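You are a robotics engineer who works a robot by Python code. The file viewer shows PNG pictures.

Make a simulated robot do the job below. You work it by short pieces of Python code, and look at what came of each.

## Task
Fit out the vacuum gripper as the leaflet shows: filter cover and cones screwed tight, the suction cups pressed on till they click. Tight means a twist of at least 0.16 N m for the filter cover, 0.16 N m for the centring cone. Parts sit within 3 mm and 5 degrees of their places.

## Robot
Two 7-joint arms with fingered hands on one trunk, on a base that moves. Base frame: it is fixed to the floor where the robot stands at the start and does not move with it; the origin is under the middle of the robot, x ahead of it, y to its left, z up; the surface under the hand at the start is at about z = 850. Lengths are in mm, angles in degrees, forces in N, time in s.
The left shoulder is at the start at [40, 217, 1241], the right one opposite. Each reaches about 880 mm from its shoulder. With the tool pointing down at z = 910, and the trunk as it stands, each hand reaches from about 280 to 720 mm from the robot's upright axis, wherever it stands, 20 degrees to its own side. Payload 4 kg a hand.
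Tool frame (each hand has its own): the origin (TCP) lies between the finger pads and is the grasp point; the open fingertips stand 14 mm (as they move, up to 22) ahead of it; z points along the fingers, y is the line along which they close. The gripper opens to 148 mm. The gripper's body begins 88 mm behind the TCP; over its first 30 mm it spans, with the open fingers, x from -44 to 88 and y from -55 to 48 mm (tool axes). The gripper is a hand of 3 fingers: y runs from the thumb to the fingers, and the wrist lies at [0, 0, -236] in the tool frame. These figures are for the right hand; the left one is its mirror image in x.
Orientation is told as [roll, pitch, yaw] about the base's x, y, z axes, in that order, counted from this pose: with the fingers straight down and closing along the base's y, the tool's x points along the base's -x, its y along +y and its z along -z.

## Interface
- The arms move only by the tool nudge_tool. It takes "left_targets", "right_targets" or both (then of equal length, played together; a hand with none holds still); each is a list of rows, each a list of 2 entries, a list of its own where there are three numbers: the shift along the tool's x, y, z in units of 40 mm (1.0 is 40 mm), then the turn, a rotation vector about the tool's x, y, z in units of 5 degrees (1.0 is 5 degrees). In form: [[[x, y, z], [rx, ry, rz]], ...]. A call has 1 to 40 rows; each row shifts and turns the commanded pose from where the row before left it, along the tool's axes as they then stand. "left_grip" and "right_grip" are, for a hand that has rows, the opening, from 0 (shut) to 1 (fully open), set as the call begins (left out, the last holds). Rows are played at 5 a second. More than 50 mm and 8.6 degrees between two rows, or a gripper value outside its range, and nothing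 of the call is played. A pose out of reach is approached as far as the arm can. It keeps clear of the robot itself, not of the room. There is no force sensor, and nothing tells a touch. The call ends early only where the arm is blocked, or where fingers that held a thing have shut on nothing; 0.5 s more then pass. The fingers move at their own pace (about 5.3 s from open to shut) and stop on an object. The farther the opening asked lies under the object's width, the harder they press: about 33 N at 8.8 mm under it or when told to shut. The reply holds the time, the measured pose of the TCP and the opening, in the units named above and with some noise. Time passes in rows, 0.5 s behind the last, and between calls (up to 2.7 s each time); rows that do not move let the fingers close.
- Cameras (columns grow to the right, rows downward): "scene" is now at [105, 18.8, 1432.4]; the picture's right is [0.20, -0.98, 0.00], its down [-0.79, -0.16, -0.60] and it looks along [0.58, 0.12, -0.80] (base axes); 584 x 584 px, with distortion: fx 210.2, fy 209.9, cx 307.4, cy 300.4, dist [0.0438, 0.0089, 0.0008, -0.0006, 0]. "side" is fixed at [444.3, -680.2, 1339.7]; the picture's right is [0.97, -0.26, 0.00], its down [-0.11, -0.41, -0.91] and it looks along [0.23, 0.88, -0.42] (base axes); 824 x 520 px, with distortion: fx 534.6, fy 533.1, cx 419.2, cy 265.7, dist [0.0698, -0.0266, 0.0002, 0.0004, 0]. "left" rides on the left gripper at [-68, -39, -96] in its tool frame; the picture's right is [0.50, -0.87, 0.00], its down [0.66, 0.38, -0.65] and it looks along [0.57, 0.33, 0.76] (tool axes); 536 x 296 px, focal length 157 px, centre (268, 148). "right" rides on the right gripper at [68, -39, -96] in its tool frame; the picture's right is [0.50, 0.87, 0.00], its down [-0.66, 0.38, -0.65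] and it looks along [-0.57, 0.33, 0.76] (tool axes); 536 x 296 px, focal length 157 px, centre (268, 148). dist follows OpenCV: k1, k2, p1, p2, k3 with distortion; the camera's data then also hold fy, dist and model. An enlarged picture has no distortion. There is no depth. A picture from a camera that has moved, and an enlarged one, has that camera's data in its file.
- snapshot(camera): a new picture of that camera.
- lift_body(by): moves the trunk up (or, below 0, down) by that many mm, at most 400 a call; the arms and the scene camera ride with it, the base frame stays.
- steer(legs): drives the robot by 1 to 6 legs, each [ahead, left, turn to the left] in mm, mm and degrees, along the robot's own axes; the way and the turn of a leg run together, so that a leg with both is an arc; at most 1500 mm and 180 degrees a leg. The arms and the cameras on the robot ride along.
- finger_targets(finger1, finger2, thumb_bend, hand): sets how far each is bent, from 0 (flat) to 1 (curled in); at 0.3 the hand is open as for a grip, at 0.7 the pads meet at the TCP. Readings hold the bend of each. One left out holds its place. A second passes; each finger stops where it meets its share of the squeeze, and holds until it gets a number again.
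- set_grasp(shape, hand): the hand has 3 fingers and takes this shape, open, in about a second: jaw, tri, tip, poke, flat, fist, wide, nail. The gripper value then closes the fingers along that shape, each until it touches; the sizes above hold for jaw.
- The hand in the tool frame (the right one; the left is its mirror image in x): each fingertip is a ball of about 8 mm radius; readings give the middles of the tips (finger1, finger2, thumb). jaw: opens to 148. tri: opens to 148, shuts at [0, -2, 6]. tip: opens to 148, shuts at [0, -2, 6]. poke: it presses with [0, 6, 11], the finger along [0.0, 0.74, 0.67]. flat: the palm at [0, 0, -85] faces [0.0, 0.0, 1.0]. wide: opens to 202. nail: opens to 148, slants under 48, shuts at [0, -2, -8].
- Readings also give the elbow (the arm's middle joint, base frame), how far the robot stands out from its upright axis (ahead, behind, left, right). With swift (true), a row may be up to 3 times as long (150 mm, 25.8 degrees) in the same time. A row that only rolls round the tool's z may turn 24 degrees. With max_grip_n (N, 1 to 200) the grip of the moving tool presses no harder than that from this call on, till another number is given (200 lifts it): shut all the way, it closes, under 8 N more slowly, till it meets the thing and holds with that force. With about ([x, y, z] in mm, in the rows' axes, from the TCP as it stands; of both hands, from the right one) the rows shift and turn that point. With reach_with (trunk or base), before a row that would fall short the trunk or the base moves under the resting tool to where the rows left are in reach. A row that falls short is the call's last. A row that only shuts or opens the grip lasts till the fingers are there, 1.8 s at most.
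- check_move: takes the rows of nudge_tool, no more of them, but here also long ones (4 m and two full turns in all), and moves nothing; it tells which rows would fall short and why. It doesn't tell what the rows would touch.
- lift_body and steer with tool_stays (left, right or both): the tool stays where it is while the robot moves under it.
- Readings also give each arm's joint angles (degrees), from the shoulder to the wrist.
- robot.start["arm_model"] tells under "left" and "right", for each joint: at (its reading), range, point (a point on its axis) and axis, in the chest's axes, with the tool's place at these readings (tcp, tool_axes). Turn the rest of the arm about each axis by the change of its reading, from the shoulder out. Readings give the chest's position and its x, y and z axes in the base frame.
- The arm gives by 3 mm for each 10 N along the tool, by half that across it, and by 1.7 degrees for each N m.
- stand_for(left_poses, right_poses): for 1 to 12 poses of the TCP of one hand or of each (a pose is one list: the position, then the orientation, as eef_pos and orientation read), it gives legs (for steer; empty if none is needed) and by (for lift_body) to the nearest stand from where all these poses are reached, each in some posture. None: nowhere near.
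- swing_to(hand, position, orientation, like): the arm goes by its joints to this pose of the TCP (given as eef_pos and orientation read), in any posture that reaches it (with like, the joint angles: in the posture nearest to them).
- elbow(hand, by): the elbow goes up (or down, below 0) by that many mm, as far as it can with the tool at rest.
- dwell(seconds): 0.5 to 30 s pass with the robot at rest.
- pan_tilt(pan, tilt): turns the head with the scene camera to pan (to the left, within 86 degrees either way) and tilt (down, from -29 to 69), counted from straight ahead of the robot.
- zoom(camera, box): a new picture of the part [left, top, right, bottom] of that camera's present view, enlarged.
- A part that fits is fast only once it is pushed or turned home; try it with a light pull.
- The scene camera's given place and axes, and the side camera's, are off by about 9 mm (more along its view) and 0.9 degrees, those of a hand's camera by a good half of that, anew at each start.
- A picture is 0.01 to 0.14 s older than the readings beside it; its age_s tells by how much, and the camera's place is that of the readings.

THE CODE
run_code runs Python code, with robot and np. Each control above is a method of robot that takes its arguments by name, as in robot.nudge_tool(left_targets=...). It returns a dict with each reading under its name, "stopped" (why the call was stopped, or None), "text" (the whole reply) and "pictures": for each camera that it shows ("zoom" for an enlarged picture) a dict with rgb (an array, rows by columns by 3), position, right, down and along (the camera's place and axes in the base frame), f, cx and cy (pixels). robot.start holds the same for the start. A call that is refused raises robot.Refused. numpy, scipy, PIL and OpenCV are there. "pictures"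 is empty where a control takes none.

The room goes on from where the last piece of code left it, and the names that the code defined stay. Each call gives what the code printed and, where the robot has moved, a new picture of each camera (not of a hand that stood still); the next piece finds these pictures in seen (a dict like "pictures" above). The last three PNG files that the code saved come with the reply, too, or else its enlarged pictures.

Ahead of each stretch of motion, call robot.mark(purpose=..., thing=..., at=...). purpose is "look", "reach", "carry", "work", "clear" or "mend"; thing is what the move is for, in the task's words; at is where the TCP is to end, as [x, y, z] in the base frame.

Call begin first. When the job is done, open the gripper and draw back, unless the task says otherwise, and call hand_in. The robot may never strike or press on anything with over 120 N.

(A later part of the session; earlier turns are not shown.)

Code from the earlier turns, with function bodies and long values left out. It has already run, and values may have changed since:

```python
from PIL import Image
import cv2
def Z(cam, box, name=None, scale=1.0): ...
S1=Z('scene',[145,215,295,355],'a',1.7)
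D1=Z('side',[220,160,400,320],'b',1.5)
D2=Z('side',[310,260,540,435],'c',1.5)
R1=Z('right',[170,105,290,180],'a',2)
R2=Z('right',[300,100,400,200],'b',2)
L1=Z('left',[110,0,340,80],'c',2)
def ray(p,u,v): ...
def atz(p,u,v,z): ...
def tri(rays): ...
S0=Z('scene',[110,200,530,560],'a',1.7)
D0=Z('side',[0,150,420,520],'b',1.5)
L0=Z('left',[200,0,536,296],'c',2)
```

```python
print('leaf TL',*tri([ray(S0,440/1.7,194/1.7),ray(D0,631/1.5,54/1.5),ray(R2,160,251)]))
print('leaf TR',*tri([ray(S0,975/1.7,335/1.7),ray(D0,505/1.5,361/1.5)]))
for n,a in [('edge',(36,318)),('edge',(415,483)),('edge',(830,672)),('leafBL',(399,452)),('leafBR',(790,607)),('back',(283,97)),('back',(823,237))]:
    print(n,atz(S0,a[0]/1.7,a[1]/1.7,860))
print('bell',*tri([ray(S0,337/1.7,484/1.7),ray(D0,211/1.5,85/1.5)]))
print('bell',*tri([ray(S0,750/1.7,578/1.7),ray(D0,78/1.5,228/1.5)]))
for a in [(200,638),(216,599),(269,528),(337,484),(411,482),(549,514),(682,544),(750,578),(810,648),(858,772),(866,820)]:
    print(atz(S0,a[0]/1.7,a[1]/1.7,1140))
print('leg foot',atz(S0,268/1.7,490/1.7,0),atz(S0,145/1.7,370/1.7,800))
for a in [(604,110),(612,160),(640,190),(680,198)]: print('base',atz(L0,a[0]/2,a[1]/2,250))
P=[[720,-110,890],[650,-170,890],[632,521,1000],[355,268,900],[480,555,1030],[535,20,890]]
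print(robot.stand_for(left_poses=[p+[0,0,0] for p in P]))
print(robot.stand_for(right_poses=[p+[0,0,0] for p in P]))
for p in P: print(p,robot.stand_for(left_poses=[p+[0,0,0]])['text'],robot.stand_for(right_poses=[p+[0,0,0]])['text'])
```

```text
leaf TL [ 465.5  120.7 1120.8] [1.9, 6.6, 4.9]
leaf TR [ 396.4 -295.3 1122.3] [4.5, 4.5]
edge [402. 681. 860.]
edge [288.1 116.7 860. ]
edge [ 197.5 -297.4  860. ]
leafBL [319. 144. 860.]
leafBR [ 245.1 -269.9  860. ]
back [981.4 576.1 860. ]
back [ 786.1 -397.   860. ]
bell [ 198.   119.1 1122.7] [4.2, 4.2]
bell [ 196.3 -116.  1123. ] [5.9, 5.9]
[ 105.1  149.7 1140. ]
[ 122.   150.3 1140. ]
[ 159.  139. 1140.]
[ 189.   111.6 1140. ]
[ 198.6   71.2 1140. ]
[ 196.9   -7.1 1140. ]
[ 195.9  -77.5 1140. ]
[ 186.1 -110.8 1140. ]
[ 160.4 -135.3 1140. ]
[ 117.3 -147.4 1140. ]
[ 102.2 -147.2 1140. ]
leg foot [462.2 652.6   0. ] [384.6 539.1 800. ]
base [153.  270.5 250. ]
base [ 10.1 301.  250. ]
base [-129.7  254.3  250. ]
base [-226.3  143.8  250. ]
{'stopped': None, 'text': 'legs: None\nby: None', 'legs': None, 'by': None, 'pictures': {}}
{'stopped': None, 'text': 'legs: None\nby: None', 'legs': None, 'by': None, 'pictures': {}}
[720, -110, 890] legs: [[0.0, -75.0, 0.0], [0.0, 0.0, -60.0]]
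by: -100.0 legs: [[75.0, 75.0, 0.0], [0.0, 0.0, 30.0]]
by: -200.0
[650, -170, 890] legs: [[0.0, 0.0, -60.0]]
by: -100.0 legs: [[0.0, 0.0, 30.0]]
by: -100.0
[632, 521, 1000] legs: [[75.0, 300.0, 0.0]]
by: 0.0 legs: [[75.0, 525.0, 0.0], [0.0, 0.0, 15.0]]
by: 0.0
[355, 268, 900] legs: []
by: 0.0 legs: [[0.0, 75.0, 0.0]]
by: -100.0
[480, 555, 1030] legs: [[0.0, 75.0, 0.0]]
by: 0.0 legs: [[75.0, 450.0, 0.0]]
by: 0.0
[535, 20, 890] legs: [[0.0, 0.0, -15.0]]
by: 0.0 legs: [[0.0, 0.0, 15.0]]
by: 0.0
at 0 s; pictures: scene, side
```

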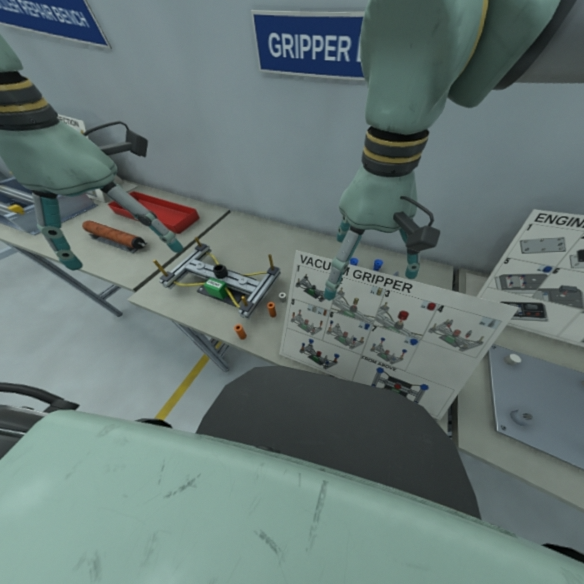

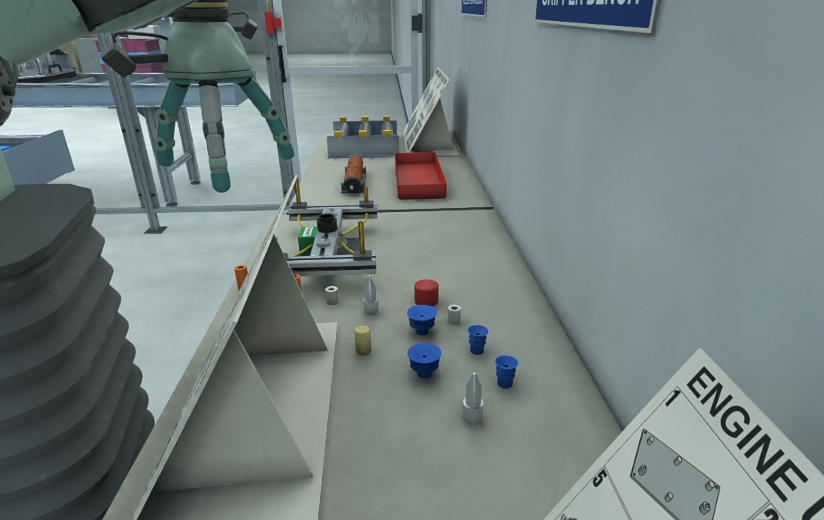

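```python
from scipy.spatial.transform import Rotation as Rot
from scipy.optimize import least_squares
AM=robot.start['arm_model']['right']
def fk(q,am=AM):
    R=np.eye(3);t=np.zeros(3);pts=[]
    for i in range(7):
        p=np.array(am['point'][i]);a=np.array(am['axis'][i]);a=a/np.linalg.norm(a)
        pts.append(R@p+t)
        Ri=Rot.from_rotvec(a*np.radians(q[i]-am['at'][i])).as_matrix()
        t=R@(p-Ri@p)+t;R=R@Ri
    return R@np.array(am['tcp'])+t,R@np.array(am['tool_axes']).T,np.array(pts)
R0=np.diag([-1.,1,-1])
def Rt(rpy): return Rot.from_euler('xyz',rpy,degrees=True).as_matrix()@R0
def Rz(a): return Rot.from_euler('z',a,degrees=True).as_matrix()
lo,hi=np.array(AM['range']).T
for j4 in (2,10,20,30,60,90,120,135,144):
    q=np.array(AM['at']);q[3]=j4;_,_,pts=fk(q);print(j4,np.linalg.norm(pts[5]-pts[1]))
def ik(p,R,stand,q0,wel=0.02):
    c=np.array([stand[0],stand[1],stand[3]]);Rb=Rz(stand[2])
    pl=Rb.T@(np.array(p)-c);Rl=Rb.T@R
    def f(q):
        a,b,pts=fk(q)
        return np.r_[a-pl,300*Rot.from_matrix(b@Rl.T).as_rotvec(),0.01*(q-q0)[:6]]
    s=least_squares(f,np.clip(q0,lo+2.1,hi-2.1),bounds=(lo+2,hi-2))
    pts=fk(s.x)[2]@Rb.T+c
    return s.x,np.linalg.norm(s.fun[:6]),pts
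T={'filt':(540,30,890),'hous':(527,394,1000),'cover':(682,165,885),'c1':(575,152,885),'c2':(652,-160,885),'stL':(543,476,960),'w1':(509,195,880),'o2':(447,204,905),'o1':(355,268,905),'o1up':(355,268,1020),'FR':(422,270,1030),'FRd':(422,270,960),'FL':(480,555,1060),'BL':(632,521,960),'s2':(722,-105,880)}
for stand in [(0,250,38,1290),(10,260,38,1320),(20,250,38,1320),(0,270,38,1320)]:
    print(stand)
    for n,p in T.items():
        best=None
        for yaw in (-90,0,90,180):
            q,e,pts=ik(p,Rt([0,0,yaw]),stand,np.array(AM['at'])*[1,1,1,1,1,1,0])
            if best is None or e<best[1]-0.1: best=(q,e,pts,yaw)
        q,e,pts,yaw=best
        print(' ',n,yaw,q,round(e,1),'elbow',pts[3],'d',round(np.linalg.norm(pts[5]-pts[1])))
```

```text
2 644.0060292002088
10 645.8843797974599
20 643.8881417358052
30 637.0818127706376
60 588.5421749462206
90 500.98473899343975
120 381.11155505567103
135 312.1774463140509
144 268.98113132330496
(0, 250, 38, 1290)
  filt -90 [  81.2   89.2 -114.6  111.5 -123.    69.9 -135.2] 0.0 elbow [ 410.7 -169.2 1272.9] d 418
  hous -90 [  88.8   39.7  -98.8   98.1 -121.6   97.1 -113. ] 0.0 elbow [ 528.4  118.3 1280.7] d 472
  cover -90 [  73.7   60.9  -97.6   74.6 -114.6   79.3 -149.8] 0.0 elbow [ 503.5  -20.1 1229.9] d 550
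  c1 -90 [  76.    70.9 -105.   103.9 -123.4   75.6 -126.9] 0.0 elbow [ 480.   -78.1 1247.6] d 449
  c2 90 [  76.2   88.  -114.8   63.7  -89.1   65.5   -9.8] 0.0 elbow [ 415.  -164.9 1268.5] d 580
  stL -90 [  84.1   25.9  -98.2   77.  -120.8   93.9 -118.4] 0.0 elbow [ 511.7  204.2 1252.4] d 543
  w1 -90 [  75.1   66.7 -106.8  115.8 -131.9   77.8 -109.8] 0.0 elbow [ 490.4  -55.3 1238.4] d 400
  o2 -90 [  77.5   66.2 -108.8  129.5 -138.3   83.9  -97.9] 0.0 elbow [ 493.   -51.6 1243.8] d 338
  o1 -90 [  76.8   48.3 -111.9  138.3 -147.3   91.4  -73.7] 0.0 elbow [ 519.5   56.5 1219.9] d 296
  o1up -90 [ 107.8   45.6 -122.3  142.  -118.5   81.   -71.6] 16.3 elbow [ 521.3   71.5 1359.5] d 279
  FR -90 [  93.    56.9  -99.8  135.2 -125.1  101.   -94.9] 0.0 elbow [ 517.6    9.4 1297.6] d 311
  FRd -90 [  84.4   55.6 -104.9  132.4 -133.5   93.3  -91.1] 0.0 elbow [ 518.    15.9 1261. ] d 324
  FL -90 [  94.1   13.8  -97.    73.  -116.6  103.4 -115.6] 0.0 elbow [ 482.9  276.2 1314. ] d 555
  BL -90 [  82.6    8.7  -96.3   29.2 -116.2   96.1 -150.5] 0.0 elbow [ 463.7  302.7 1241.5] d 638
  s2 90 [ 63.8  73.1 -95.4  43.1 -93.2  75.6 -17. ] 0.0 elbow [ 466.7  -95.  1228.6] d 621
(10, 260, 38, 1320)
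  filt -90 [  77.2   88.2 -117.1  110.1 -123.4   62.4 -131.3] 0.0 elbow [ 423.6 -156.2 1298.5] d 423
  hous -90 [  85.6   40.8  -99.6  100.5 -123.7   93.9 -109.6] 0.0 elbow [ 537.8  120.9 1293.8] d 462
  cover -90 [  69.8   61.1  -97.6   74.7 -114.    74.5 -147.8] 0.0 elbow [ 509.3  -14.6 1247.2] d 550
  c1 -90 [  72.1   70.7 -106.2  103.3 -124.4   70.3 -123.9] 0.0 elbow [ 487.7  -69.3 1267.2] d 451
  c2 90 [  68.6   86.2 -114.9   61.3  -80.7   58.4  -11.3] 0.0 elbow [ 429.9 -149.3 1289.8] d 585
  stL -90 [  81.1   27.   -98.8   79.5 -122.5   90.9 -115.1] 0.0 elbow [ 521.7  206.1 1264.7] d 536
  w1 -90 [  71.1   66.4 -108.2  115.  -134.4   73.3 -106.6] 0.0 elbow [ 497.7  -46.4 1256. ] d 403
  o2 -90 [  73.3   65.9 -110.9  128.8 -142.3   79.9  -94.6] 0.0 elbow [ 500.2  -42.8 1260.3] d 341
  o1 -90 [  72.6   47.8 -114.8  137.3 -152.8   89.3  -71.2] 0.0 elbow [ 524.7   64.8 1229.9] d 301
  o1up -90 [ 104.2   44.3 -126.7  142.  -124.1   77.5  -67.4] 22.7 elbow [ 534.9   90.9 1371.9] d 279
  FR -90 [  89.3   57.6 -102.5  137.2 -129.7   97.9  -91.4] 0.0 elbow [ 526.4   15.  1311.6] d 301
  FRd -90 [  80.5   55.8 -107.4  133.  -138.2   90.4  -88. ] 0.0 elbow [ 525.5   22.8 1274.5] d 322
  FL -90 [  91.2   15.4  -97.4   77.6 -118.2  100.5 -111.1] 0.0 elbow [ 498.2  277.8 1325.7] d 542
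  BL -90 [  80.    12.3  -96.2   37.3 -117.    92.5 -144.1] 0.0 elbow [ 483.9  291.8 1255.7] d 629
  s2 90 [ 57.2  71.9 -93.   40.7 -88.8  71.4 -18.3] 0.0 elbow [ 473.9  -83.4 1242.4] d 625
(20, 250, 38, 1320)
  filt -90 [  76.8   87.7 -117.1  112.6 -125.7   63.  -127.9] 0.0 elbow [ 435.7 -164.1 1297.5] d 413
  hous -90 [  85.6   39.2  -99.7  100.9 -123.9   94.1 -107.7] 0.0 elbow [ 547.3  121.4 1293.4] d 461
  cover -90 [  70.1   61.   -98.2   77.5 -115.2   74.5 -144.6] 0.0 elbow [ 519.8  -23.7 1247.8] d 542
  c1 -90 [  72.1   69.9 -106.4  105.3 -126.    70.9 -121. ] 0.0 elbow [ 500.   -74.8 1265.6] d 443
  c2 90 [  72.1   87.9 -117.5   66.5  -84.3   57.3   -6.3] 0.0 elbow [ 433.5 -166.  1294.7] d 573
  stL -90 [  81.1   25.4  -98.9   79.5 -122.6   91.  -113.6] 0.0 elbow [ 528.9  205.5 1264.3] d 536
  w1 -90 [  71.    65.  -108.3  116.4 -135.9   74.3 -103.9] 0.0 elbow [ 510.8  -48.3 1253. ] d 397
  o2 -90 [  73.1   63.9 -111.   129.8 -143.6   81.1  -91.9] 0.0 elbow [ 514.7  -41.  1256.5] d 336
  o1 -90 [  72.8   44.9 -115.2  137.4 -153.2   90.2  -68.6] 0.0 elbow [ 535.8   73.3 1226.9] d 301
  o1up -90 [ 103.5   41.  -125.8  142.  -124.    77.3  -64. ] 23.2 elbow [ 545.3  102.4 1372.3] d 279
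  FR -90 [  89.1   55.  -102.4  137.8 -129.9   98.1  -88.4] 0.0 elbow [ 540.3   21.  1311. ] d 299
  FRd -90 [  80.5   53.3 -107.5  133.5 -138.7   91.   -85.3] 0.0 elbow [ 538.6   28.  1272.4] d 319
  FL -90 [  91.2   13.5  -97.4   76.7 -118.1  100.5 -110.2] 0.0 elbow [ 502.6  278.1 1325.6] d 544
  BL -90 [  80.1   11.2  -96.3   37.8 -117.1   92.5 -142.5] 0.0 elbow [ 490.4  287.7 1255.7] d 629
  s2 90 [ 59.8  74.5 -97.2  48.3 -88.9  68.3 -12.1] 0.0 elbow [ 479.  -104.9 1253.6] d 612
(0, 270, 38, 1320)
  filt -90 [  77.6   88.6 -117.2  107.6 -121.1   61.9 -134.8] 0.0 elbow [ 412.  -147.8 1299.2] d 434
  hous -90 [  85.6   42.4  -99.6  100.1 -123.5   93.8 -111.6] 0.0 elbow [ 528.   120.8 1294.2] d 464
  cover -90 [  69.4   61.1  -97.1   71.8 -112.8   74.6 -151.1] 0.0 elbow [ 499.1   -4.8 1246.3] d 558
  c1 -90 [  72.1   71.5 -106.   101.2 -122.7   69.7 -126.9] 0.0 elbow [ 475.7  -63.2 1268.6] d 459
  c2 90 [  64.5   84.4 -111.5   55.6  -77.4   60.1  -16.6] 0.0 elbow [ 426.3 -131.8 1282.9] d 598
  stL -90 [  81.1   28.5  -98.7   79.4 -122.3   90.8 -116.7] 0.0 elbow [ 514.1  206.9 1265.1] d 536
  w1 -90 [  71.2   67.8 -108.1  113.5 -132.9   72.3 -109.3] 0.0 elbow [ 484.6  -43.8 1258.7] d 409
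  o2 -90 [  73.5   67.9 -110.7  127.6 -141.    78.7  -97.4] 0.0 elbow [ 485.6  -43.7 1264.1] d 347
  o1 -90 [  72.5   50.7 -114.4  137.1 -152.3   88.4  -73.9] 0.0 elbow [ 512.8   56.9 1233.3] d 302
  o1up -90 [ 104.7   47.7 -127.4  142.  -124.3   78.   -71. ] 21.6 elbow [ 523.3   78.9 1370.4] d 279
  FR -90 [  89.4   60.1 -102.6  136.6 -129.4   97.7  -94.6] 0.0 elbow [ 511.9    9.6 1312.2] d 305
  FRd -90 [  80.6   58.2 -107.2  132.3 -137.5   89.7  -90.8] 0.0 elbow [ 511.9   18.2 1276.6] d 325
  FL -90 [  91.3   17.2  -97.5   78.3 -118.3  100.5 -112.1] 0.0 elbow [ 493.3  277.6 1325.8] d 539
  BL -90 [  80.    13.2  -96.    36.5 -116.8   92.5 -145.9] 0.0 elbow [ 477.   296.4 1255.7] d 630
  s2 90 [ 54.8  68.1 -87.4  30.2 -90.5  75.7 -26.2] 0.0 elbow [ 470.7  -55.1 1227.1] d 637
at 0 s; pictures: none, as the robot has not moved
```

```python
VIEWS={}   # view id -> dict(cam,pos,R)
OBS=[]     # dict(view,feat,xy,sig,kind)
def Rcam(p):
    M=np.c_[p['right'],p['down'],p['along']];U,_,Vt=np.linalg.svd(M);return U@Vt
def reg(p,cam,vid):
    p['cam']=cam;p['vid']=vid
    if vid not in VIEWS: VIEWS[vid]=dict(cam=cam,pos=np.array(p['position'],float),R=Rcam(p),d=np.zeros(6))
    return p
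def add(p,feat,u,v,sig=1.0,kind='pt'):
    global OBS
    OBS[:]=[o for o in OBS if not(o['view']==p['vid'] and o['feat']==feat and o['kind']==kind)]
    OBS.append(dict(view=p['vid'],feat=feat,xy=np.array([(u-p['cx'])/p['f'],(v-p['cy'])/p['f']]),sig=sig/p['f'],kind=kind))
CAL={c:np.zeros(6) for c in ('scene','side','left','right')}
PRI={'scene':(8,0.8),'side':(8,0.8),'left':(4,0.5),'right':(4,0.5)}
PTS={}
def pose_of(pos,R,c,d=np.zeros(6)):
    e=c+d
    return pos+R@e[:3], R@Rot.from_rotvec(np.radians(e[3:])).as_matrix()
def cpose(p):
    v=VIEWS.get(p.get('vid'))
    if v is None: return pose_of(np.array(p['position'],float),Rcam(p),CAL[p['cam']])
    return pose_of(v['pos'],v['R'],CAL[v['cam']],v['d'])
def proj(p,X):
    o,R=cpose(p);q=(np.asarray(X,float)-o)@R
    return np.stack([p['cx']+p['f']*q[...,0]/q[...,2],p['cy']+p['f']*q[...,1]/q[...,2]],-1)
def cray(p,u,v):
    o,R=cpose(p);d=R@np.array([(u-p['cx'])/p['f'],(v-p['cy'])/p['f'],1]);return o,d/np.linalg.norm(d)
def catz(p,u,v,z):
    o,d=cray(p,u,v);return o+d*(z-o[2])/d[2]
EXTRA=[]  # functions of the points dict -> residual list
VS=(0.3,0.04)
def BA(verbose=True):
    feats=sorted({o['feat'] for o in OBS});use=[]
    for f in feats:
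        ob=[o for o in OBS if o['feat']==f and o['kind']=='pt']
        if f not in PTS:
            if len(ob)<2: continue
            rs=[]
            for o in ob:
                v=VIEWS[o['view']];a,R=pose_of(v['pos'],v['R'],CAL[v['cam']]);d=R@np.r_[o['xy'],1];rs.append((a,d/np.linalg.norm(d)))
            PTS[f]=tri(rs)[0]
        use.append(f)
    obs=[o for o in OBS if o['feat'] in use];cams=list(CAL);vs=sorted({o['view'] for o in obs})
    x0=np.r_[np.concatenate([CAL[c] for c in cams]),np.concatenate([VIEWS[v]['d'] for v in vs]),np.concatenate([PTS[f] for f in use])]
    n1=24;n2=n1+6*len(vs)
    vi=np.array([vs.index(o['view']) for o in obs]);fi=np.array([use.index(o['feat']) for o in obs]);XY=np.array([o['xy'] for o in obs]);SG=np.array([o['sig'] for o in obs]);ax=np.array([o['kind']=='axis' for o in obs])
    VP=np.array([VIEWS[v]['pos'] for v in vs]);VR=np.array([VIEWS[v]['R'] for v in vs]);VC=np.array([cams.index(VIEWS[v]['cam']) for v in vs])
    pr=np.concatenate([[PRI[c][0]]*3+[PRI[c][1]]*3 for c in cams]);vr=np.tile([VS[0]]*3+[VS[1]]*3,len(vs))
    def ro(x):
        e=x[:n1].reshape(-1,6)[VC]+x[n1:n2].reshape(-1,6);P=x[n2:].reshape(-1,3)
        O=VP+np.einsum('nij,nj->ni',VR,e[:,:3]);R=VR@Rot.from_rotvec(np.radians(e[:,3:])).as_matrix()
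        w=P[fi]-O[vi];q=np.einsum('nji,nj->ni',R[vi],w);r=(q[:,:2]/q[:,2:]-XY)
        if ax.any():
            nn=np.einsum('nji,nj->ni',R[vi],np.cross(w,[0,0,1.]))
            ra=(nn[:,0]*XY[:,0]+nn[:,1]*XY[:,1]+nn[:,2])/np.hypot(nn[:,0],nn[:,1])
            r[ax]=np.c_[ra,0*ra][ax]
        return r,q[:,2]
    def f(x):
        P=dict(zip(use,x[n2:].reshape(-1,3)));ex=[]
        for g in EXTRA:
            try: ex+=list(np.atleast_1d(g(P)))
            except KeyError: pass
        return np.r_[(ro(x)[0]/SG[:,None]).ravel(),x[:n1]/pr,x[n1:n2]/vr,(x[n2:]-x0[n2:])/300,ex]
    s=least_squares(f,x0,loss='soft_l1',f_scale=2.0);x=s.x
    C=np.sqrt(np.diag(np.linalg.inv(s.jac.T@s.jac)))
    for i,c in enumerate(cams): CAL[c]=x[6*i:6*i+6].copy()
    for i,v in enumerate(vs): VIEWS[v]['d']=x[n1+6*i:n1+6*i+6].copy()
    for i,ft in enumerate(use): PTS[ft]=x[n2+3*i:n2+3*i+3].copy()
    r,dep=ro(x);rn=np.linalg.norm(r,axis=1)
    print('rms sig %.2f  mm %.2f'%(np.sqrt(np.mean((rn/SG)**2)),np.sqrt(np.mean((rn*dep)**2))))
    for o,a,b in zip(obs,rn/SG,rn*dep):
        if a>2.5: print('  outlier',o['view'],o['feat'],o['kind'],'%.1f sig %.1f mm'%(a,b))
    if verbose:
        with np.printoptions(precision=2):
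            for i,c in enumerate(cams): print(c,CAL[c],'+-',C[6*i:6*i+6])
        for i,ft in enumerate(use):
            if verbose is True or ft in verbose: print(ft,PTS[ft],'+-',C[n2+3*i:n2+3*i+3],sum(fi==i))
for p in (S0,S1): reg(p,'scene','S0')
for p in (D0,D1,D2): reg(p,'side','D')
for p in (R1,R2): reg(p,'right','R0')
for p in (L0,L1): reg(p,'left','L0')
def man(p,s,d,sig=1.5):
    for k,(u,v) in d.items(): add(p,k,(u+.5)/s-.5,(v+.5)/s-.5,sig)
man(S1,1.7,dict(FL=(60,333),BL=(330,178),BR=(820,289),FR=(638,579),hous=(478,378),stR=(634,450),stL=(348,351),w1=(905,563),o1=(606,782),o2=(826,631),bFL=(358,522)))
man(D1,1.5,dict(FL=(552,85),BL=(883,130),BR=(860,296),hous=(694,270),stR=(679,376),stL=(713,238),w1=(718,624),o1=(283,519),o2=(539,563),bBL=(832,377)))
man(D2,1.5,dict(cover=(625,108),w2=(748,212),s1=(853,313),s2=(979,453),B1=(604,234),B2=(615,413)))
man(R1,2,dict(cover=(828,472),w2=(641,437),s1=(434,388),s2=(219,327),B1=(663,352)))
man(R2,2,dict(FR=(572,255),hous=(563,451),stR=(471,362),bBL=(493,438),cover=(46,383)))
man(L1,2,dict(FL=(108,278),o1=(950,124),bFL=(377,83)))
man(S0,1.7,dict(leafTL=(440,194),leafTR=(975,335)));man(D0,1.5,dict(leafTL=(630,54),leafTR=(503,360)));man(R2,2,dict(leafTL=(320,500)))
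BA()
TILES={}
def tiles(cam,vid,boxes):
    TILES.setdefault(vid,[])
    for b in boxes: TILES[vid].append(reg(Z(cam,b),cam,vid))
tiles('scene','S0',[[148,230,238,320],[205,245,295,335],[215,275,305,365],[330,225,420,315]])
tiles('right','R0',[[165,112,245,160],[200,128,285,175],[300,115,385,160],[305,145,390,195]])
tiles('left','L0',[[120,15,205,65],[150,0,235,48],[275,0,360,48]])
Image.fromarray(TILES['S0'][1]['rgb']).save('a.png')
print([round(t['f']) for v in TILES for t in TILES[v]])
```

```text
rms sig 0.38  mm 0.54
scene [-2.78  0.17  2.6  -0.05 -0.63 -0.31] +- [4.69 4.63 5.18 0.43 0.42 0.34]
side [ 1.72  0.68 -0.55 -0.72 -0.28 -0.04] +- [5.99 5.67 6.89 0.39 0.33 0.39]
left [ 0.02 -1.84 -0.22  0.11 -0.1   0.19] +- [3.78 3.48 3.39 0.43 0.44 0.4 ]
right [ 1.2  -0.01 -2.32 -0.26  0.22  0.16] +- [3.22 3.1  3.83 0.38 0.35 0.32]
B1 [644.9  60.8 885.1] +- [4.6 4.4 5.6] 2
BL [634.5 543.1 957.6] +- [5.5 8.1 7.3] 2
BR [577.3 249.  984.3] +- [4.2 4.7 5.4] 2
FL [478.9 577.9 982.5] +- [4.5 8.3 7.2] 3
FR [420.9 281.  956.1] +- [4.  4.9 6.1] 2
bBL [592.9 468.2 860.9] +- [5.1 9.  8. ] 2
bFL [489.3 490.9 858.2] +- [4.9 7.  8.6] 2
cover [680.1 161.  882.1] +- [4.9 5.1 6.1] 2
hous [527.4 411.2 941.7] +- [4.4 6.  6.4] 3
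leafTL [ 466.4  129.2 1113.2] +- [3.7 4.  4.1] 3
leafTR [ 397.1 -289.4 1115.3] +- [4.1 5.8 4.3] 2
o1 [352.5 280.7 902.4] +- [3.7 4.4 5.6] 3
o2 [446.5 215.3 902.7] +- [3.8 4.4 5.6] 2
s1 [714.9 -15.1 885. ] +- [5.  4.7 5.7] 2
s2 [ 725.5 -102.8  884.4] +- [5.2 4.8 5.8] 2
stL [544.  496.2 926.3] +- [4.7 7.2 7.1] 2
stR [511.5 328.7 926. ] +- [4.1 5.1 6. ] 3
w1 [509.9 199.6 876.5] +- [4.1 4.5 5.9] 2
w2 [706.6  77.1 875.9] +- [5.  4.7 5.9] 2
[1374, 1365, 1366, 1369, 967, 988, 989, 928, 928, 967, 967]
at 0 s; pictures: a.png
```

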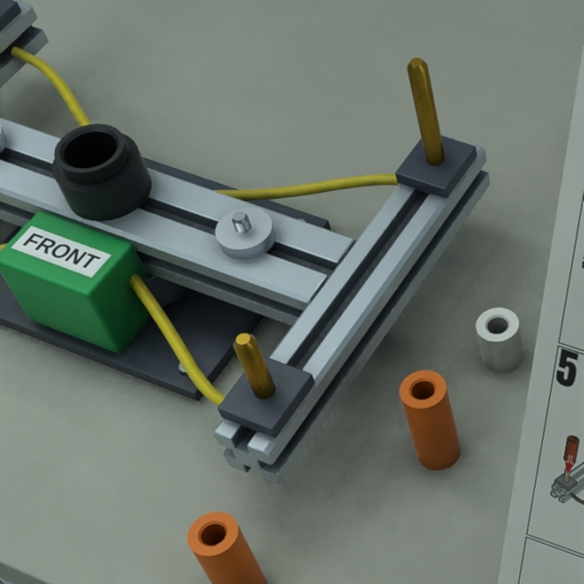

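```python
tiles('side','D',[[265,170,400,255],[225,235,360,320],[335,270,470,355],[395,310,530,395],[420,345,555,430]])
def show(ims,name,cols=None,s=1.0):
    ims=[cv2.resize(np.ascontiguousarray(i).astype(np.uint8),None,fx=s,fy=s,interpolation=cv2.INTER_CUBIC) for i in ims]
    cols=cols or len(ims);h=max(i.shape[0] for i in ims);w=max(i.shape[1] for i in ims);rows=-(-len(ims)//cols)
    M=np.zeros((rows*h,cols*w,3),np.uint8)
    for k,i in enumerate(ims): M[k//cols*h:k//cols*h+i.shape[0],k%cols*w:k%cols*w+i.shape[1]]=i
    Image.fromarray(M).save(name+'.png')
show([TILES['D'][0]['rgb']],'a',s=2);show([TILES['D'][2]['rgb']],'b',s=2);show([TILES['D'][4]['rgb']],'c',s=2)
print([round(t['f']) for t in TILES['D']])
```

```text
[3251, 3248, 3251, 3261, 3267]
at 0 s; pictures: a.png, b.png, c.png
```

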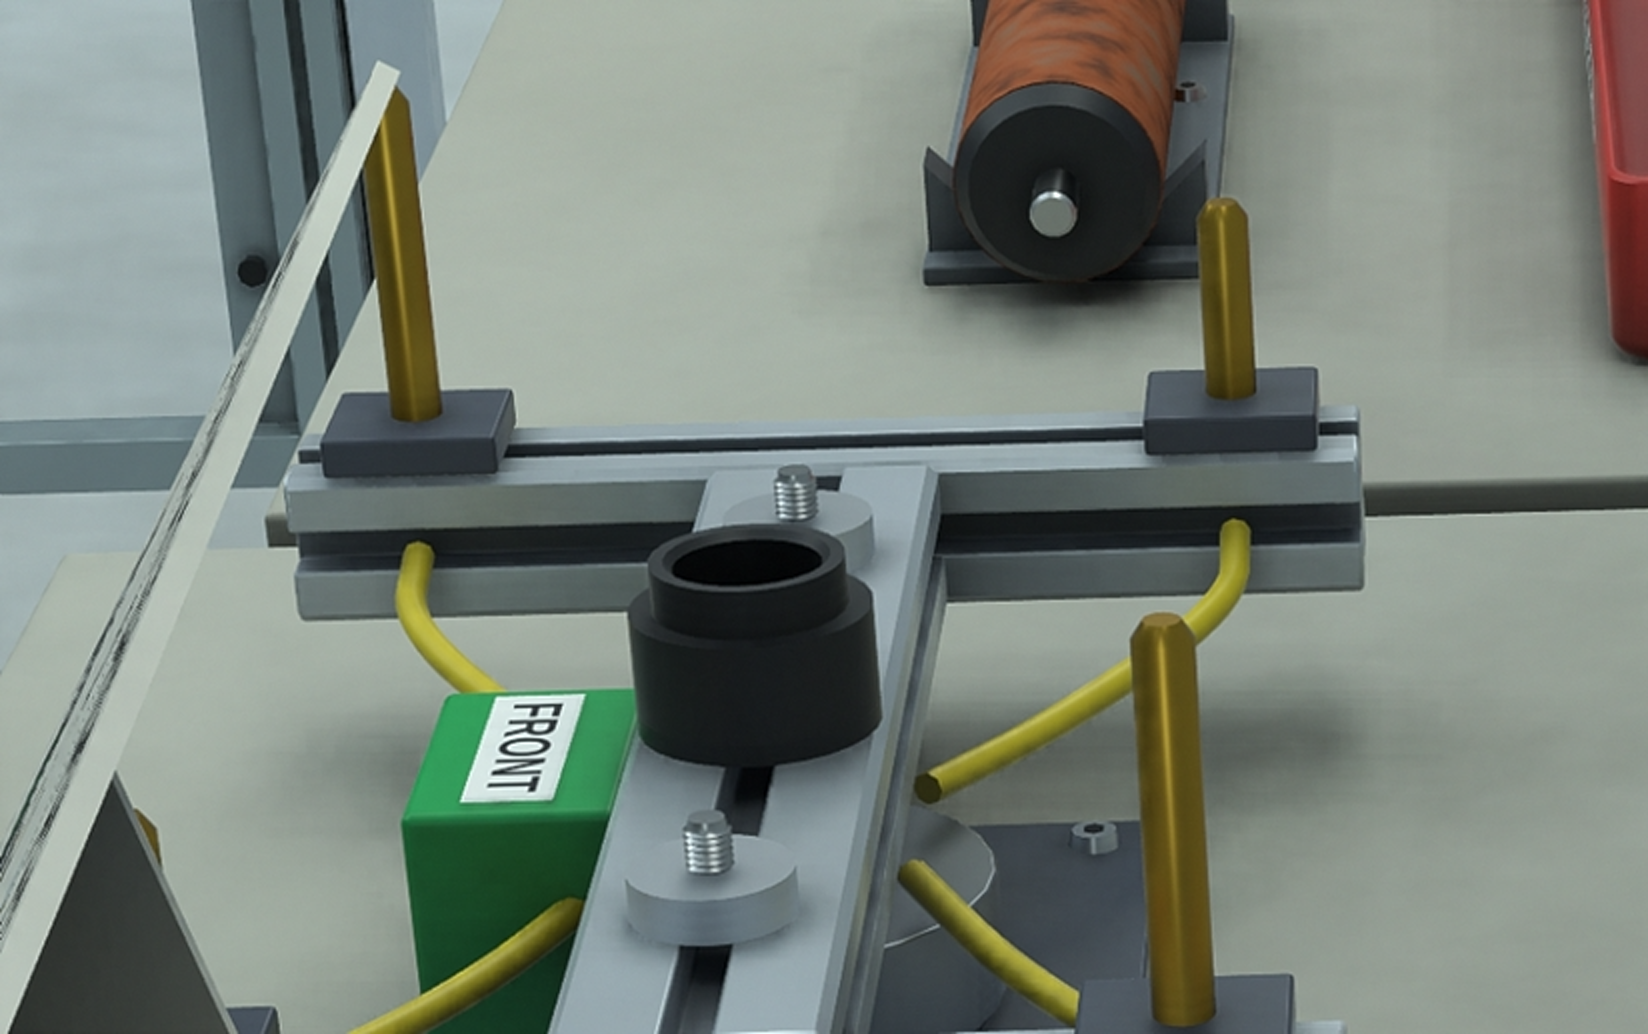

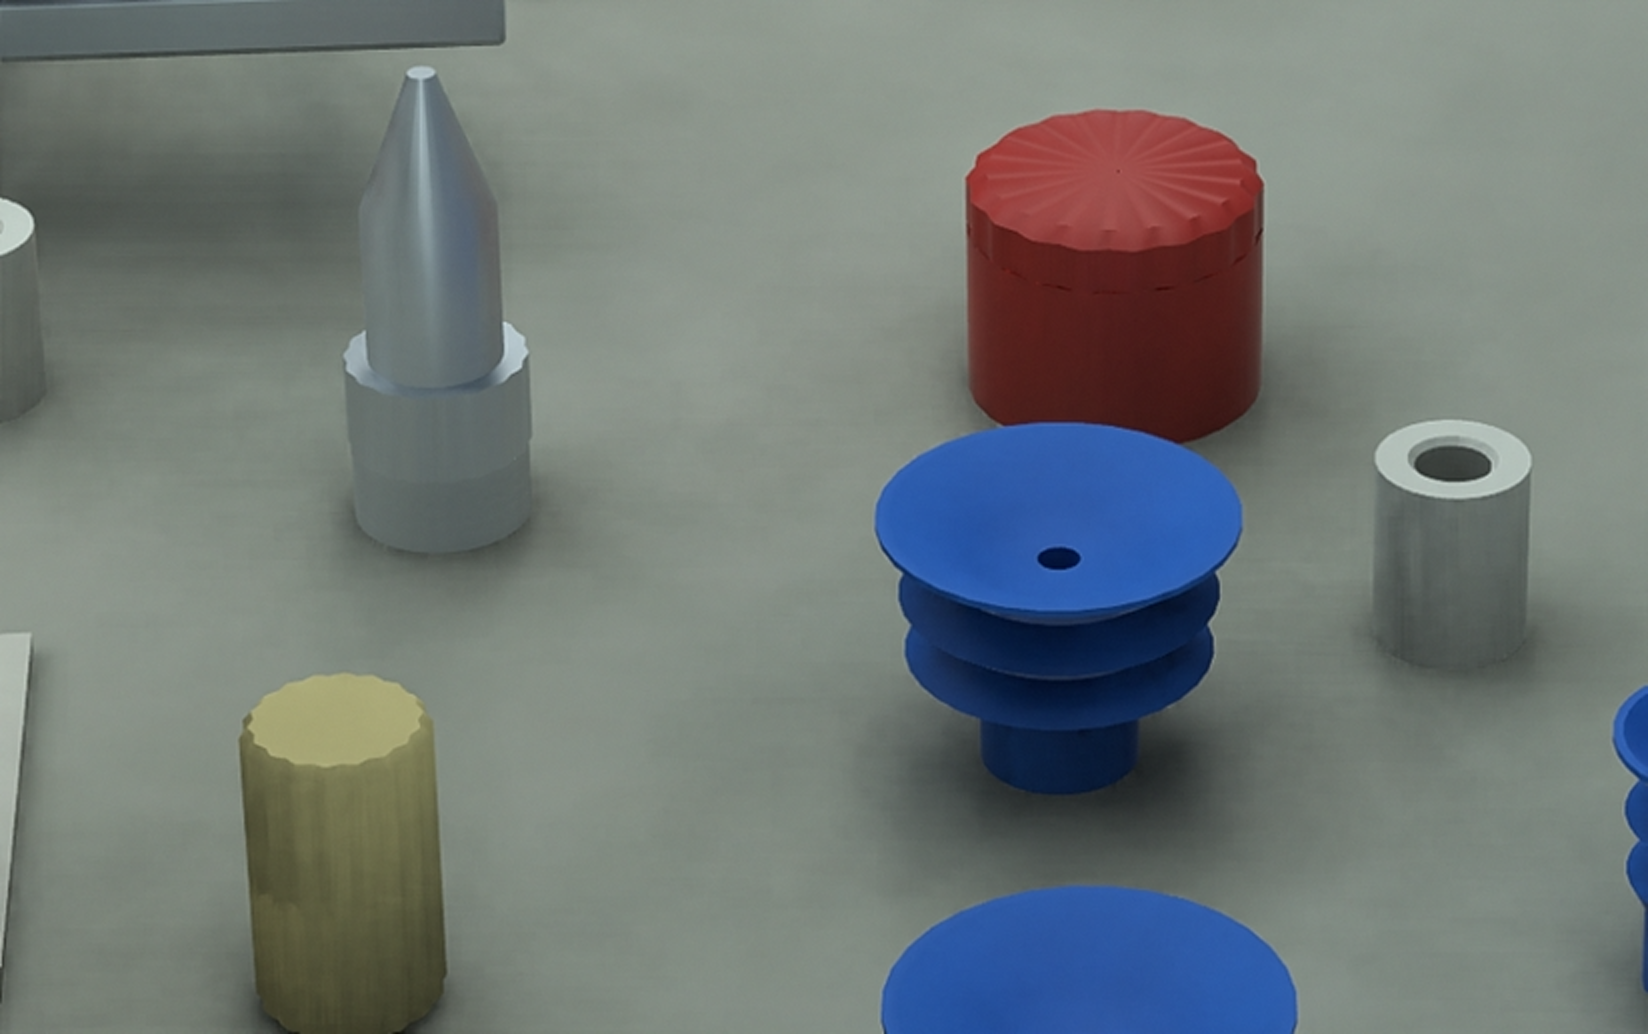

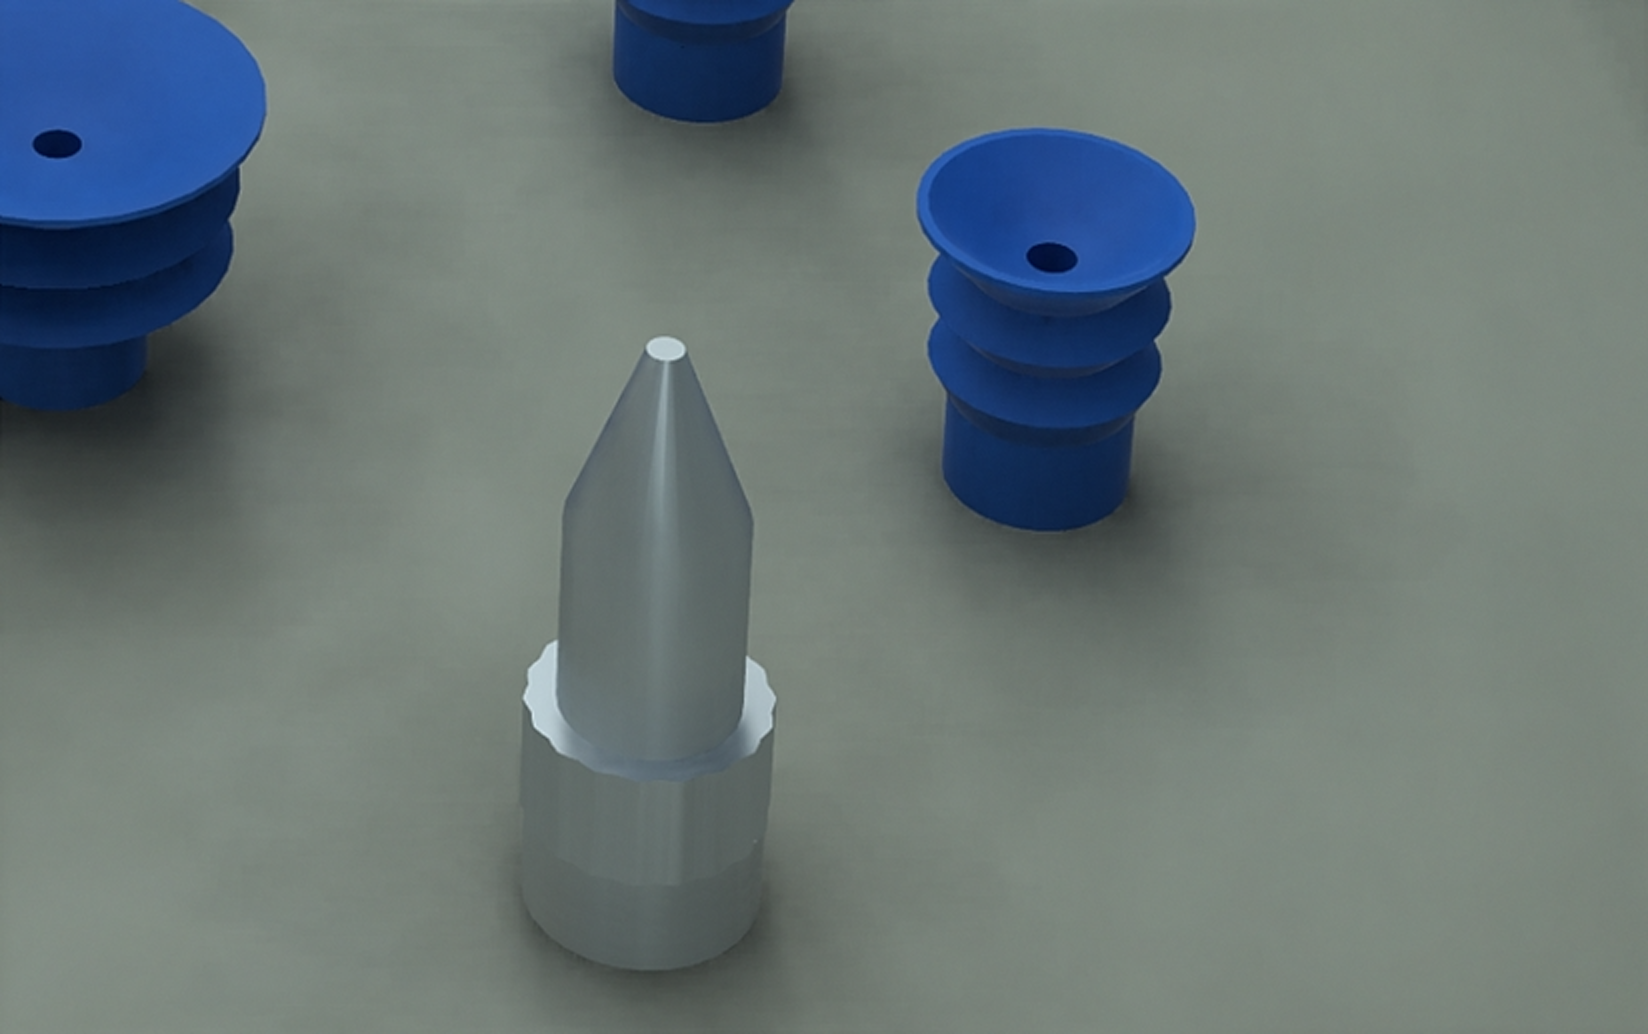

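```python
def onax(p,u,v,xy,s=1):
    o,d=cray(p,(u+.5)/s-.5,(v+.5)/s-.5);t=np.dot(np.array(xy[:2])-o[:2],d[:2])/np.dot(d[:2],d[:2]);X=o+t*d
    h=d[:2]/np.linalg.norm(d[:2]);return round(float(X[2]),1),round(float((X[0]-xy[0])*h[1]-(X[1]-xy[1])*h[0]),1)
t0,t2,t4=TILES['D'][0],TILES['D'][2],TILES['D'][4]
for n,pp in dict(hous=[(747,562),(672,563),(820,560),(648,565),(845,561),(629,614),(873,606),(638,722),(881,714)],stR=[(707,818),(709,866),(626,876),(797,868),(629,912),(685,850),(733,850)],BR=[(1161,620),(1131,642),(1195,640),(1183,1012)],BL=[(1221,203),(1231,390)]).items():
    print(n,[onax(t0,*a,PTS[n],2) for a in pp])
c1=catz(t2,443/2,507/2,851);fl=catz(t2,352/2,990/2,851);c2=catz(t4,641/2,890/2,851);print(c1,fl,c2)
for n,xy,t,pp in [('cover',PTS['cover'],t2,[(1118,171),(966,185),(1263,187),(970,378),(1261,380)]),('w2',PTS['w2'],t2,[(1375,458),(1531,460),(1414,463),(1491,463),(1374,628)]),('B1',PTS['B1'],t2,[(876,517),(1242,517),(1059,558),(899,595),(1219,595),(906,648),(1213,648),(981,752),(1138,752)]),('filt',fl,t2,[(336,720),(240,738),(434,730)]),('c1',c1,t2,[(421,73),(359,212),(497,208),(344,356),(528,350),(351,440)]),('c2',c2,t4,[(666,349),(564,508),(753,520),(524,692),(776,704),(521,808)]),('s2',PTS['s2'],t4,[(918,205),(1195,218),(1052,258),(928,288),(1170,305),(928,347),(1161,366),(943,464),(1130,474)])]:
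    print(n,[onax(t,*a,xy,2) for a in pp])
from scipy.ndimage import map_coordinates, gaussian_filter
from scipy.optimize import minimize
TH=np.linspace(0,2*np.pi,90,endpoint=False)
def circ(c,r,R=np.eye(3)): return np.array(c)+r*np.c_[np.cos(TH),np.sin(TH),0*TH]@R.T
def grads(p,sg=1.0):
    k='G%.1f'%sg
    if k not in p:
        im=np.sqrt(p['rgb'].astype(float))*16
        p[k]=np.array([[gaussian_filter(im[...,c],sg,order=o) for c in range(3)] for o in ((0,1),(1,0))])
    return p[k]
def cscore(p,c,r,sg=1.0,cap=6.0):
    G=grads(p,sg);uv=proj(p,circ(c,r));tg=np.roll(uv,-1,0)-np.roll(uv,1,0);tg/=np.linalg.norm(tg,axis=1)[:,None]
    g=np.array([[map_coordinates(G[a,k],[uv[:,1],uv[:,0]],order=1) for k in range(3)] for a in range(2)])
    gn=np.linalg.norm(g[0]*tg[:,1]-g[1]*tg[:,0],axis=0);gt=np.linalg.norm(g[0]*tg[:,0]+g[1]*tg[:,1],axis=0)
    return np.mean(np.log1p(np.maximum(gn-1.5*gt,0)*sg/cap))
def fitc(p,c,rs,rng=3.0):
    c=np.array(c,float);rs=np.atleast_1d(rs);o,_=cpose(p);mm=np.linalg.norm(c-o)/p['f'];st=max(2.0*mm,rng/8)
    g=np.arange(-rng,rng+1e-6,st)
    _,dx,dy=max((sum(cscore(p,c+[a,b,0],r,2.0) for r in rs),a,b) for a in g for b in g)
    x=np.array([dx,dy,0.])
    for sg in (2.0,1.0):
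        s=minimize(lambda x:-sum(cscore(p,c+[x[0],x[1],0],r*(1+x[2]/rs[0]),sg) for r in rs),x,method='Nelder-Mead',options=dict(initial_simplex=np.r_[[x],x+np.eye(3)*mm],xatol=0.02,fatol=1e-3));x=s.x
    return c+[x[0],x[1],0],rs[0]+x[2],-s.fun/len(rs)
RAD=dict(o1=[10],o2=[10],w1=[10],w2=[10],B1=[24],B2=[24],s1=[15],s2=[15],hous=[13.7,18],filt=[11],cover=[21])
def crop(p,X,half_mm,size=240,circles=(),dots=(),label=''):
    o,_=cpose(p);uv=proj(p,X);h=half_mm*p['f']/np.dot(np.array(X)-o,cpose(p)[1][:,2]);s=size/(2*h)
    M=np.array([[s,0,size/2-s*uv[0]],[0,s,size/2-s*uv[1]]]);im=cv2.warpAffine(p['rgb'].astype(np.uint8),M,(size,size),flags=cv2.INTER_CUBIC)
    im=(255*(im/255.)**0.75).astype(np.uint8)
    for c,r in circles:
        for q in (proj(p,circ(c,r))*s+M[:,2])[::3]: cv2.circle(im,tuple(np.round(q*16).astype(int)),12,(0,255,0),-1,cv2.LINE_AA,4)
    for c in dots:
        q=proj(p,c)*s+M[:,2];cv2.circle(im,tuple(np.round(q*16).astype(int)),24,(255,0,255),-1,cv2.LINE_AA,4)
    cv2.putText(im,label,(2,14),0,0.5,(255,255,0),1);return im
def best_tile(vid,X,m=12):
    b=None
    for t in TILES[vid]:
        uv=proj(t,circ(X,m));h,w=t['rgb'].shape[:2];d=min(uv[:,0].min(),uv[:,1].min(),w-uv[:,0].max(),h-uv[:,1].max())
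        if b is None or d>b[0]: b=(d,t)
    return b[1]
def auto(p,f,rng=3.0,sig=0.7):
    c,r,sc=fitc(p,PTS[f],RAD[f],rng);add(p,f,*proj(p,c),sig=sig)
    return crop(p,c,max(max(RAD[f])*1.4,7),circles=[(c,r)],label='%s %s r%.1f s%.1f'%(p['vid'],f,r,sc))
ims=[]
for vid,fs in {'D':['o1','w1','w2','B1','B2','s1','s2','hous'],'S0':['o1','o2','w1','hous','s1','s2'],'R0':['w2','s1','s2','B1','hous'],'L0':['o1']}.items():
    for f in fs: ims.append(auto(best_tile(vid,PTS[f]),f))
show(ims,'a',cols=5)
```

```text
hous [(940.8, -0.0), (941.6, -13.0), (940.4, 12.7), (941.6, -17.1), (940.0, 17.0), (932.7, -21.2), (931.3, 21.3), (912.3, -21.3), (910.7, 21.3)]
stR [(927.0, -0.2), (918.4, -0.5), (917.8, -14.2), (916.9, 13.8), (911.3, -14.2), (921.6, -4.2), (920.9, 3.6)]
BR [(984.7, -0.4), (981.3, -5.1), (981.2, 4.7), (918.9, -0.1)]
BL [(958.3, 0.1), (919.8, 0.3)]
[572.4 141.7 851. ] [539.3  22.9 851. ] [ 653.5 -164.7  851. ]
cover [(882.7, 0.6), (880.5, -22.5), (880.4, 22.6), (847.0, -22.0), (846.9, 22.8)]
w2 [(875.3, -10.9), (875.9, 11.2), (874.6, -5.3), (875.1, 5.6), (847.2, -10.4)]
B1 [(885.1, -25.2), (885.2, 24.8), (878.2, -0.2), (872.6, -22.2), (872.7, 21.8), (864.1, -21.3), (864.1, 21.1), (846.9, -11.1), (846.9, 10.8)]
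filt [(892.4, -0.2), (890.9, -12.4), (890.1, 12.2)]
c1 [(922.7, -0.3), (900.9, -10.1), (900.4, 9.7), (877.4, -13.4), (876.8, 13.3), (863.4, -13.0)]
c2 [(923.1, -0.4), (901.8, -10.2), (902.1, 9.6), (877.1, -13.6), (878.2, 13.2), (861.3, -13.4)]
s2 [(882.9, -15.8), (885.5, 16.2), (877.3, 0.2), (871.2, -13.9), (872.8, 14.3), (862.7, -13.4), (863.9, 13.9), (845.8, -10.6), (847.6, 11.5)]
Traceback (most recent call last):
  File "code10", line 55, in <module>
    for f in fs: ims.append(auto(best_tile(vid,PTS[f]),f))
                                               ~~~^^^
KeyError: 'B2'
at 0 s; pictures: none, as the robot has not moved
```

```python
PTS['B2']=catz(D2,615/1.5,413/1.5,885);PTS['filt']=catz(t2,168,360,889);PTS['c1']=catz(t2,210.3,36.3,919);PTS['c2']=catz(t4,332.8,174.3,919)
RAD=dict(o1=[11],o2=[11],w1=[11],w2=[11],B1=[25],B2=[25],s1=[16],s2=[16],hous=[12.8,17],filt=[11.2],cover=[21],padR=[14],padL=[14],bFL=[4],bBL=[4])
man(t2,2,dict(c1=(421,73),cover=(1117,171)),0.7);man(t4,2,dict(c2=(666,349)),0.7)
man(t0,2,dict(stR=(708,818),stL=(794,470),BR=(1162,620),BL=(1221,203),bBL=(1094,829),BRb=(1183,1012),BLb=(1231,390),FLb=(416,412)),1.0)
PTS['padR']=PTS['stR']-[0,0,9];PTS['padL']=PTS['stL']-[0,0,9]
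ims=[]
for vid,fs in {'D':['o1','w1','w2','B1','B2','s1','s2','hous','filt','padR'],'S0':['o1','o2','w1','hous','s1','s2','padR','padL'],'R0':['w2','s1','s2','B1','hous','padR'],'L0':['o1']}.items():
    for f in fs: ims.append(auto(best_tile(vid,PTS[f]),f))
show(ims,'a',cols=5)
BA()
```

```text
rms sig 0.42  mm 0.64
scene [-1.23  0.84  5.68  0.01 -0.88 -0.27] +- [4.09 4.14 4.03 0.38 0.35 0.29]
side [ 1.5   0.94  0.61 -0.72 -0.25 -0.02] +- [5.59 5.41 6.6  0.35 0.31 0.35]
left [-0.98 -2.32  0.08  0.11 -0.14  0.07] +- [3.67 3.5  3.29 0.43 0.43 0.37]
right [ 1.08 -0.05 -4.61 -0.14  0.12  0.14] +- [3.07 3.01 3.4  0.35 0.31 0.29]
B1 [644.3  59.2 885.9] +- [4.4 3.8 5.2] 2
B2 [618.3 -52.2 885.3] +- [ 65.3 237.5 171.4] 1
BL [635.5 545.2 957. ] +- [5.  7.  6.2] 2
BR [577.7 250.2 983.7] +- [4.  4.2 4.7] 2
FL [479.7 579.9 981.4] +- [4.3 7.1 6.1] 3
FR [420.7 281.2 955.7] +- [3.9 4.7 5.5] 2
bBL [593.6 468.9 859.2] +- [4.8 7.7 6.8] 2
bFL [490.3 492.9 857.1] +- [4.7 6.4 7.7] 2
c1 [573.6 148.8 918.7] +- [ 41.  265.2 134.3] 1
c2 [ 655.1 -159.5  918.9] +- [ 89.7 223.  179.7] 1
cover [680.4 159.7 883. ] +- [4.7 4.8 5.7] 2
filt [540.   28.2 889. ] +- [ 33.7 251.7 159.8] 1
hous [528.  413.7 939.6] +- [4.1 5.1 5.4] 3
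leafTL [ 466.8  129.7 1112.5] +- [3.5 3.6 3.7] 3
leafTR [ 397.1 -286.5 1113.5] +- [3.8 4.7 3.8] 2
o1 [352.7 281.7 901.3] +- [3.6 4.1 5. ] 3
o2 [446.6 216.1 901.5] +- [3.7 3.8 5. ] 2
padL [544.1 497.2 918.2] +- [159.2 173.8 185.7] 1
padR [511.8 330.  917.3] +- [3.9 4.5 5.2] 3
s1 [714.3 -17.2 886.1] +- [4.8 3.9 5.4] 3
s2 [ 724.5 -105.   886. ] +- [5.  4.1 5.4] 3
stL [544.6 497.5 926.4] +- [4.4 6.3 6. ] 2
stR [512.  329.6 926.1] +- [3.9 4.7 5.2] 3
w1 [510.3 201.2 875.1] +- [3.9 3.9 5.1] 2
w2 [706.5  75.6 876.1] +- [4.8 4.  5.5] 2
at 0 s; pictures: a.png
```

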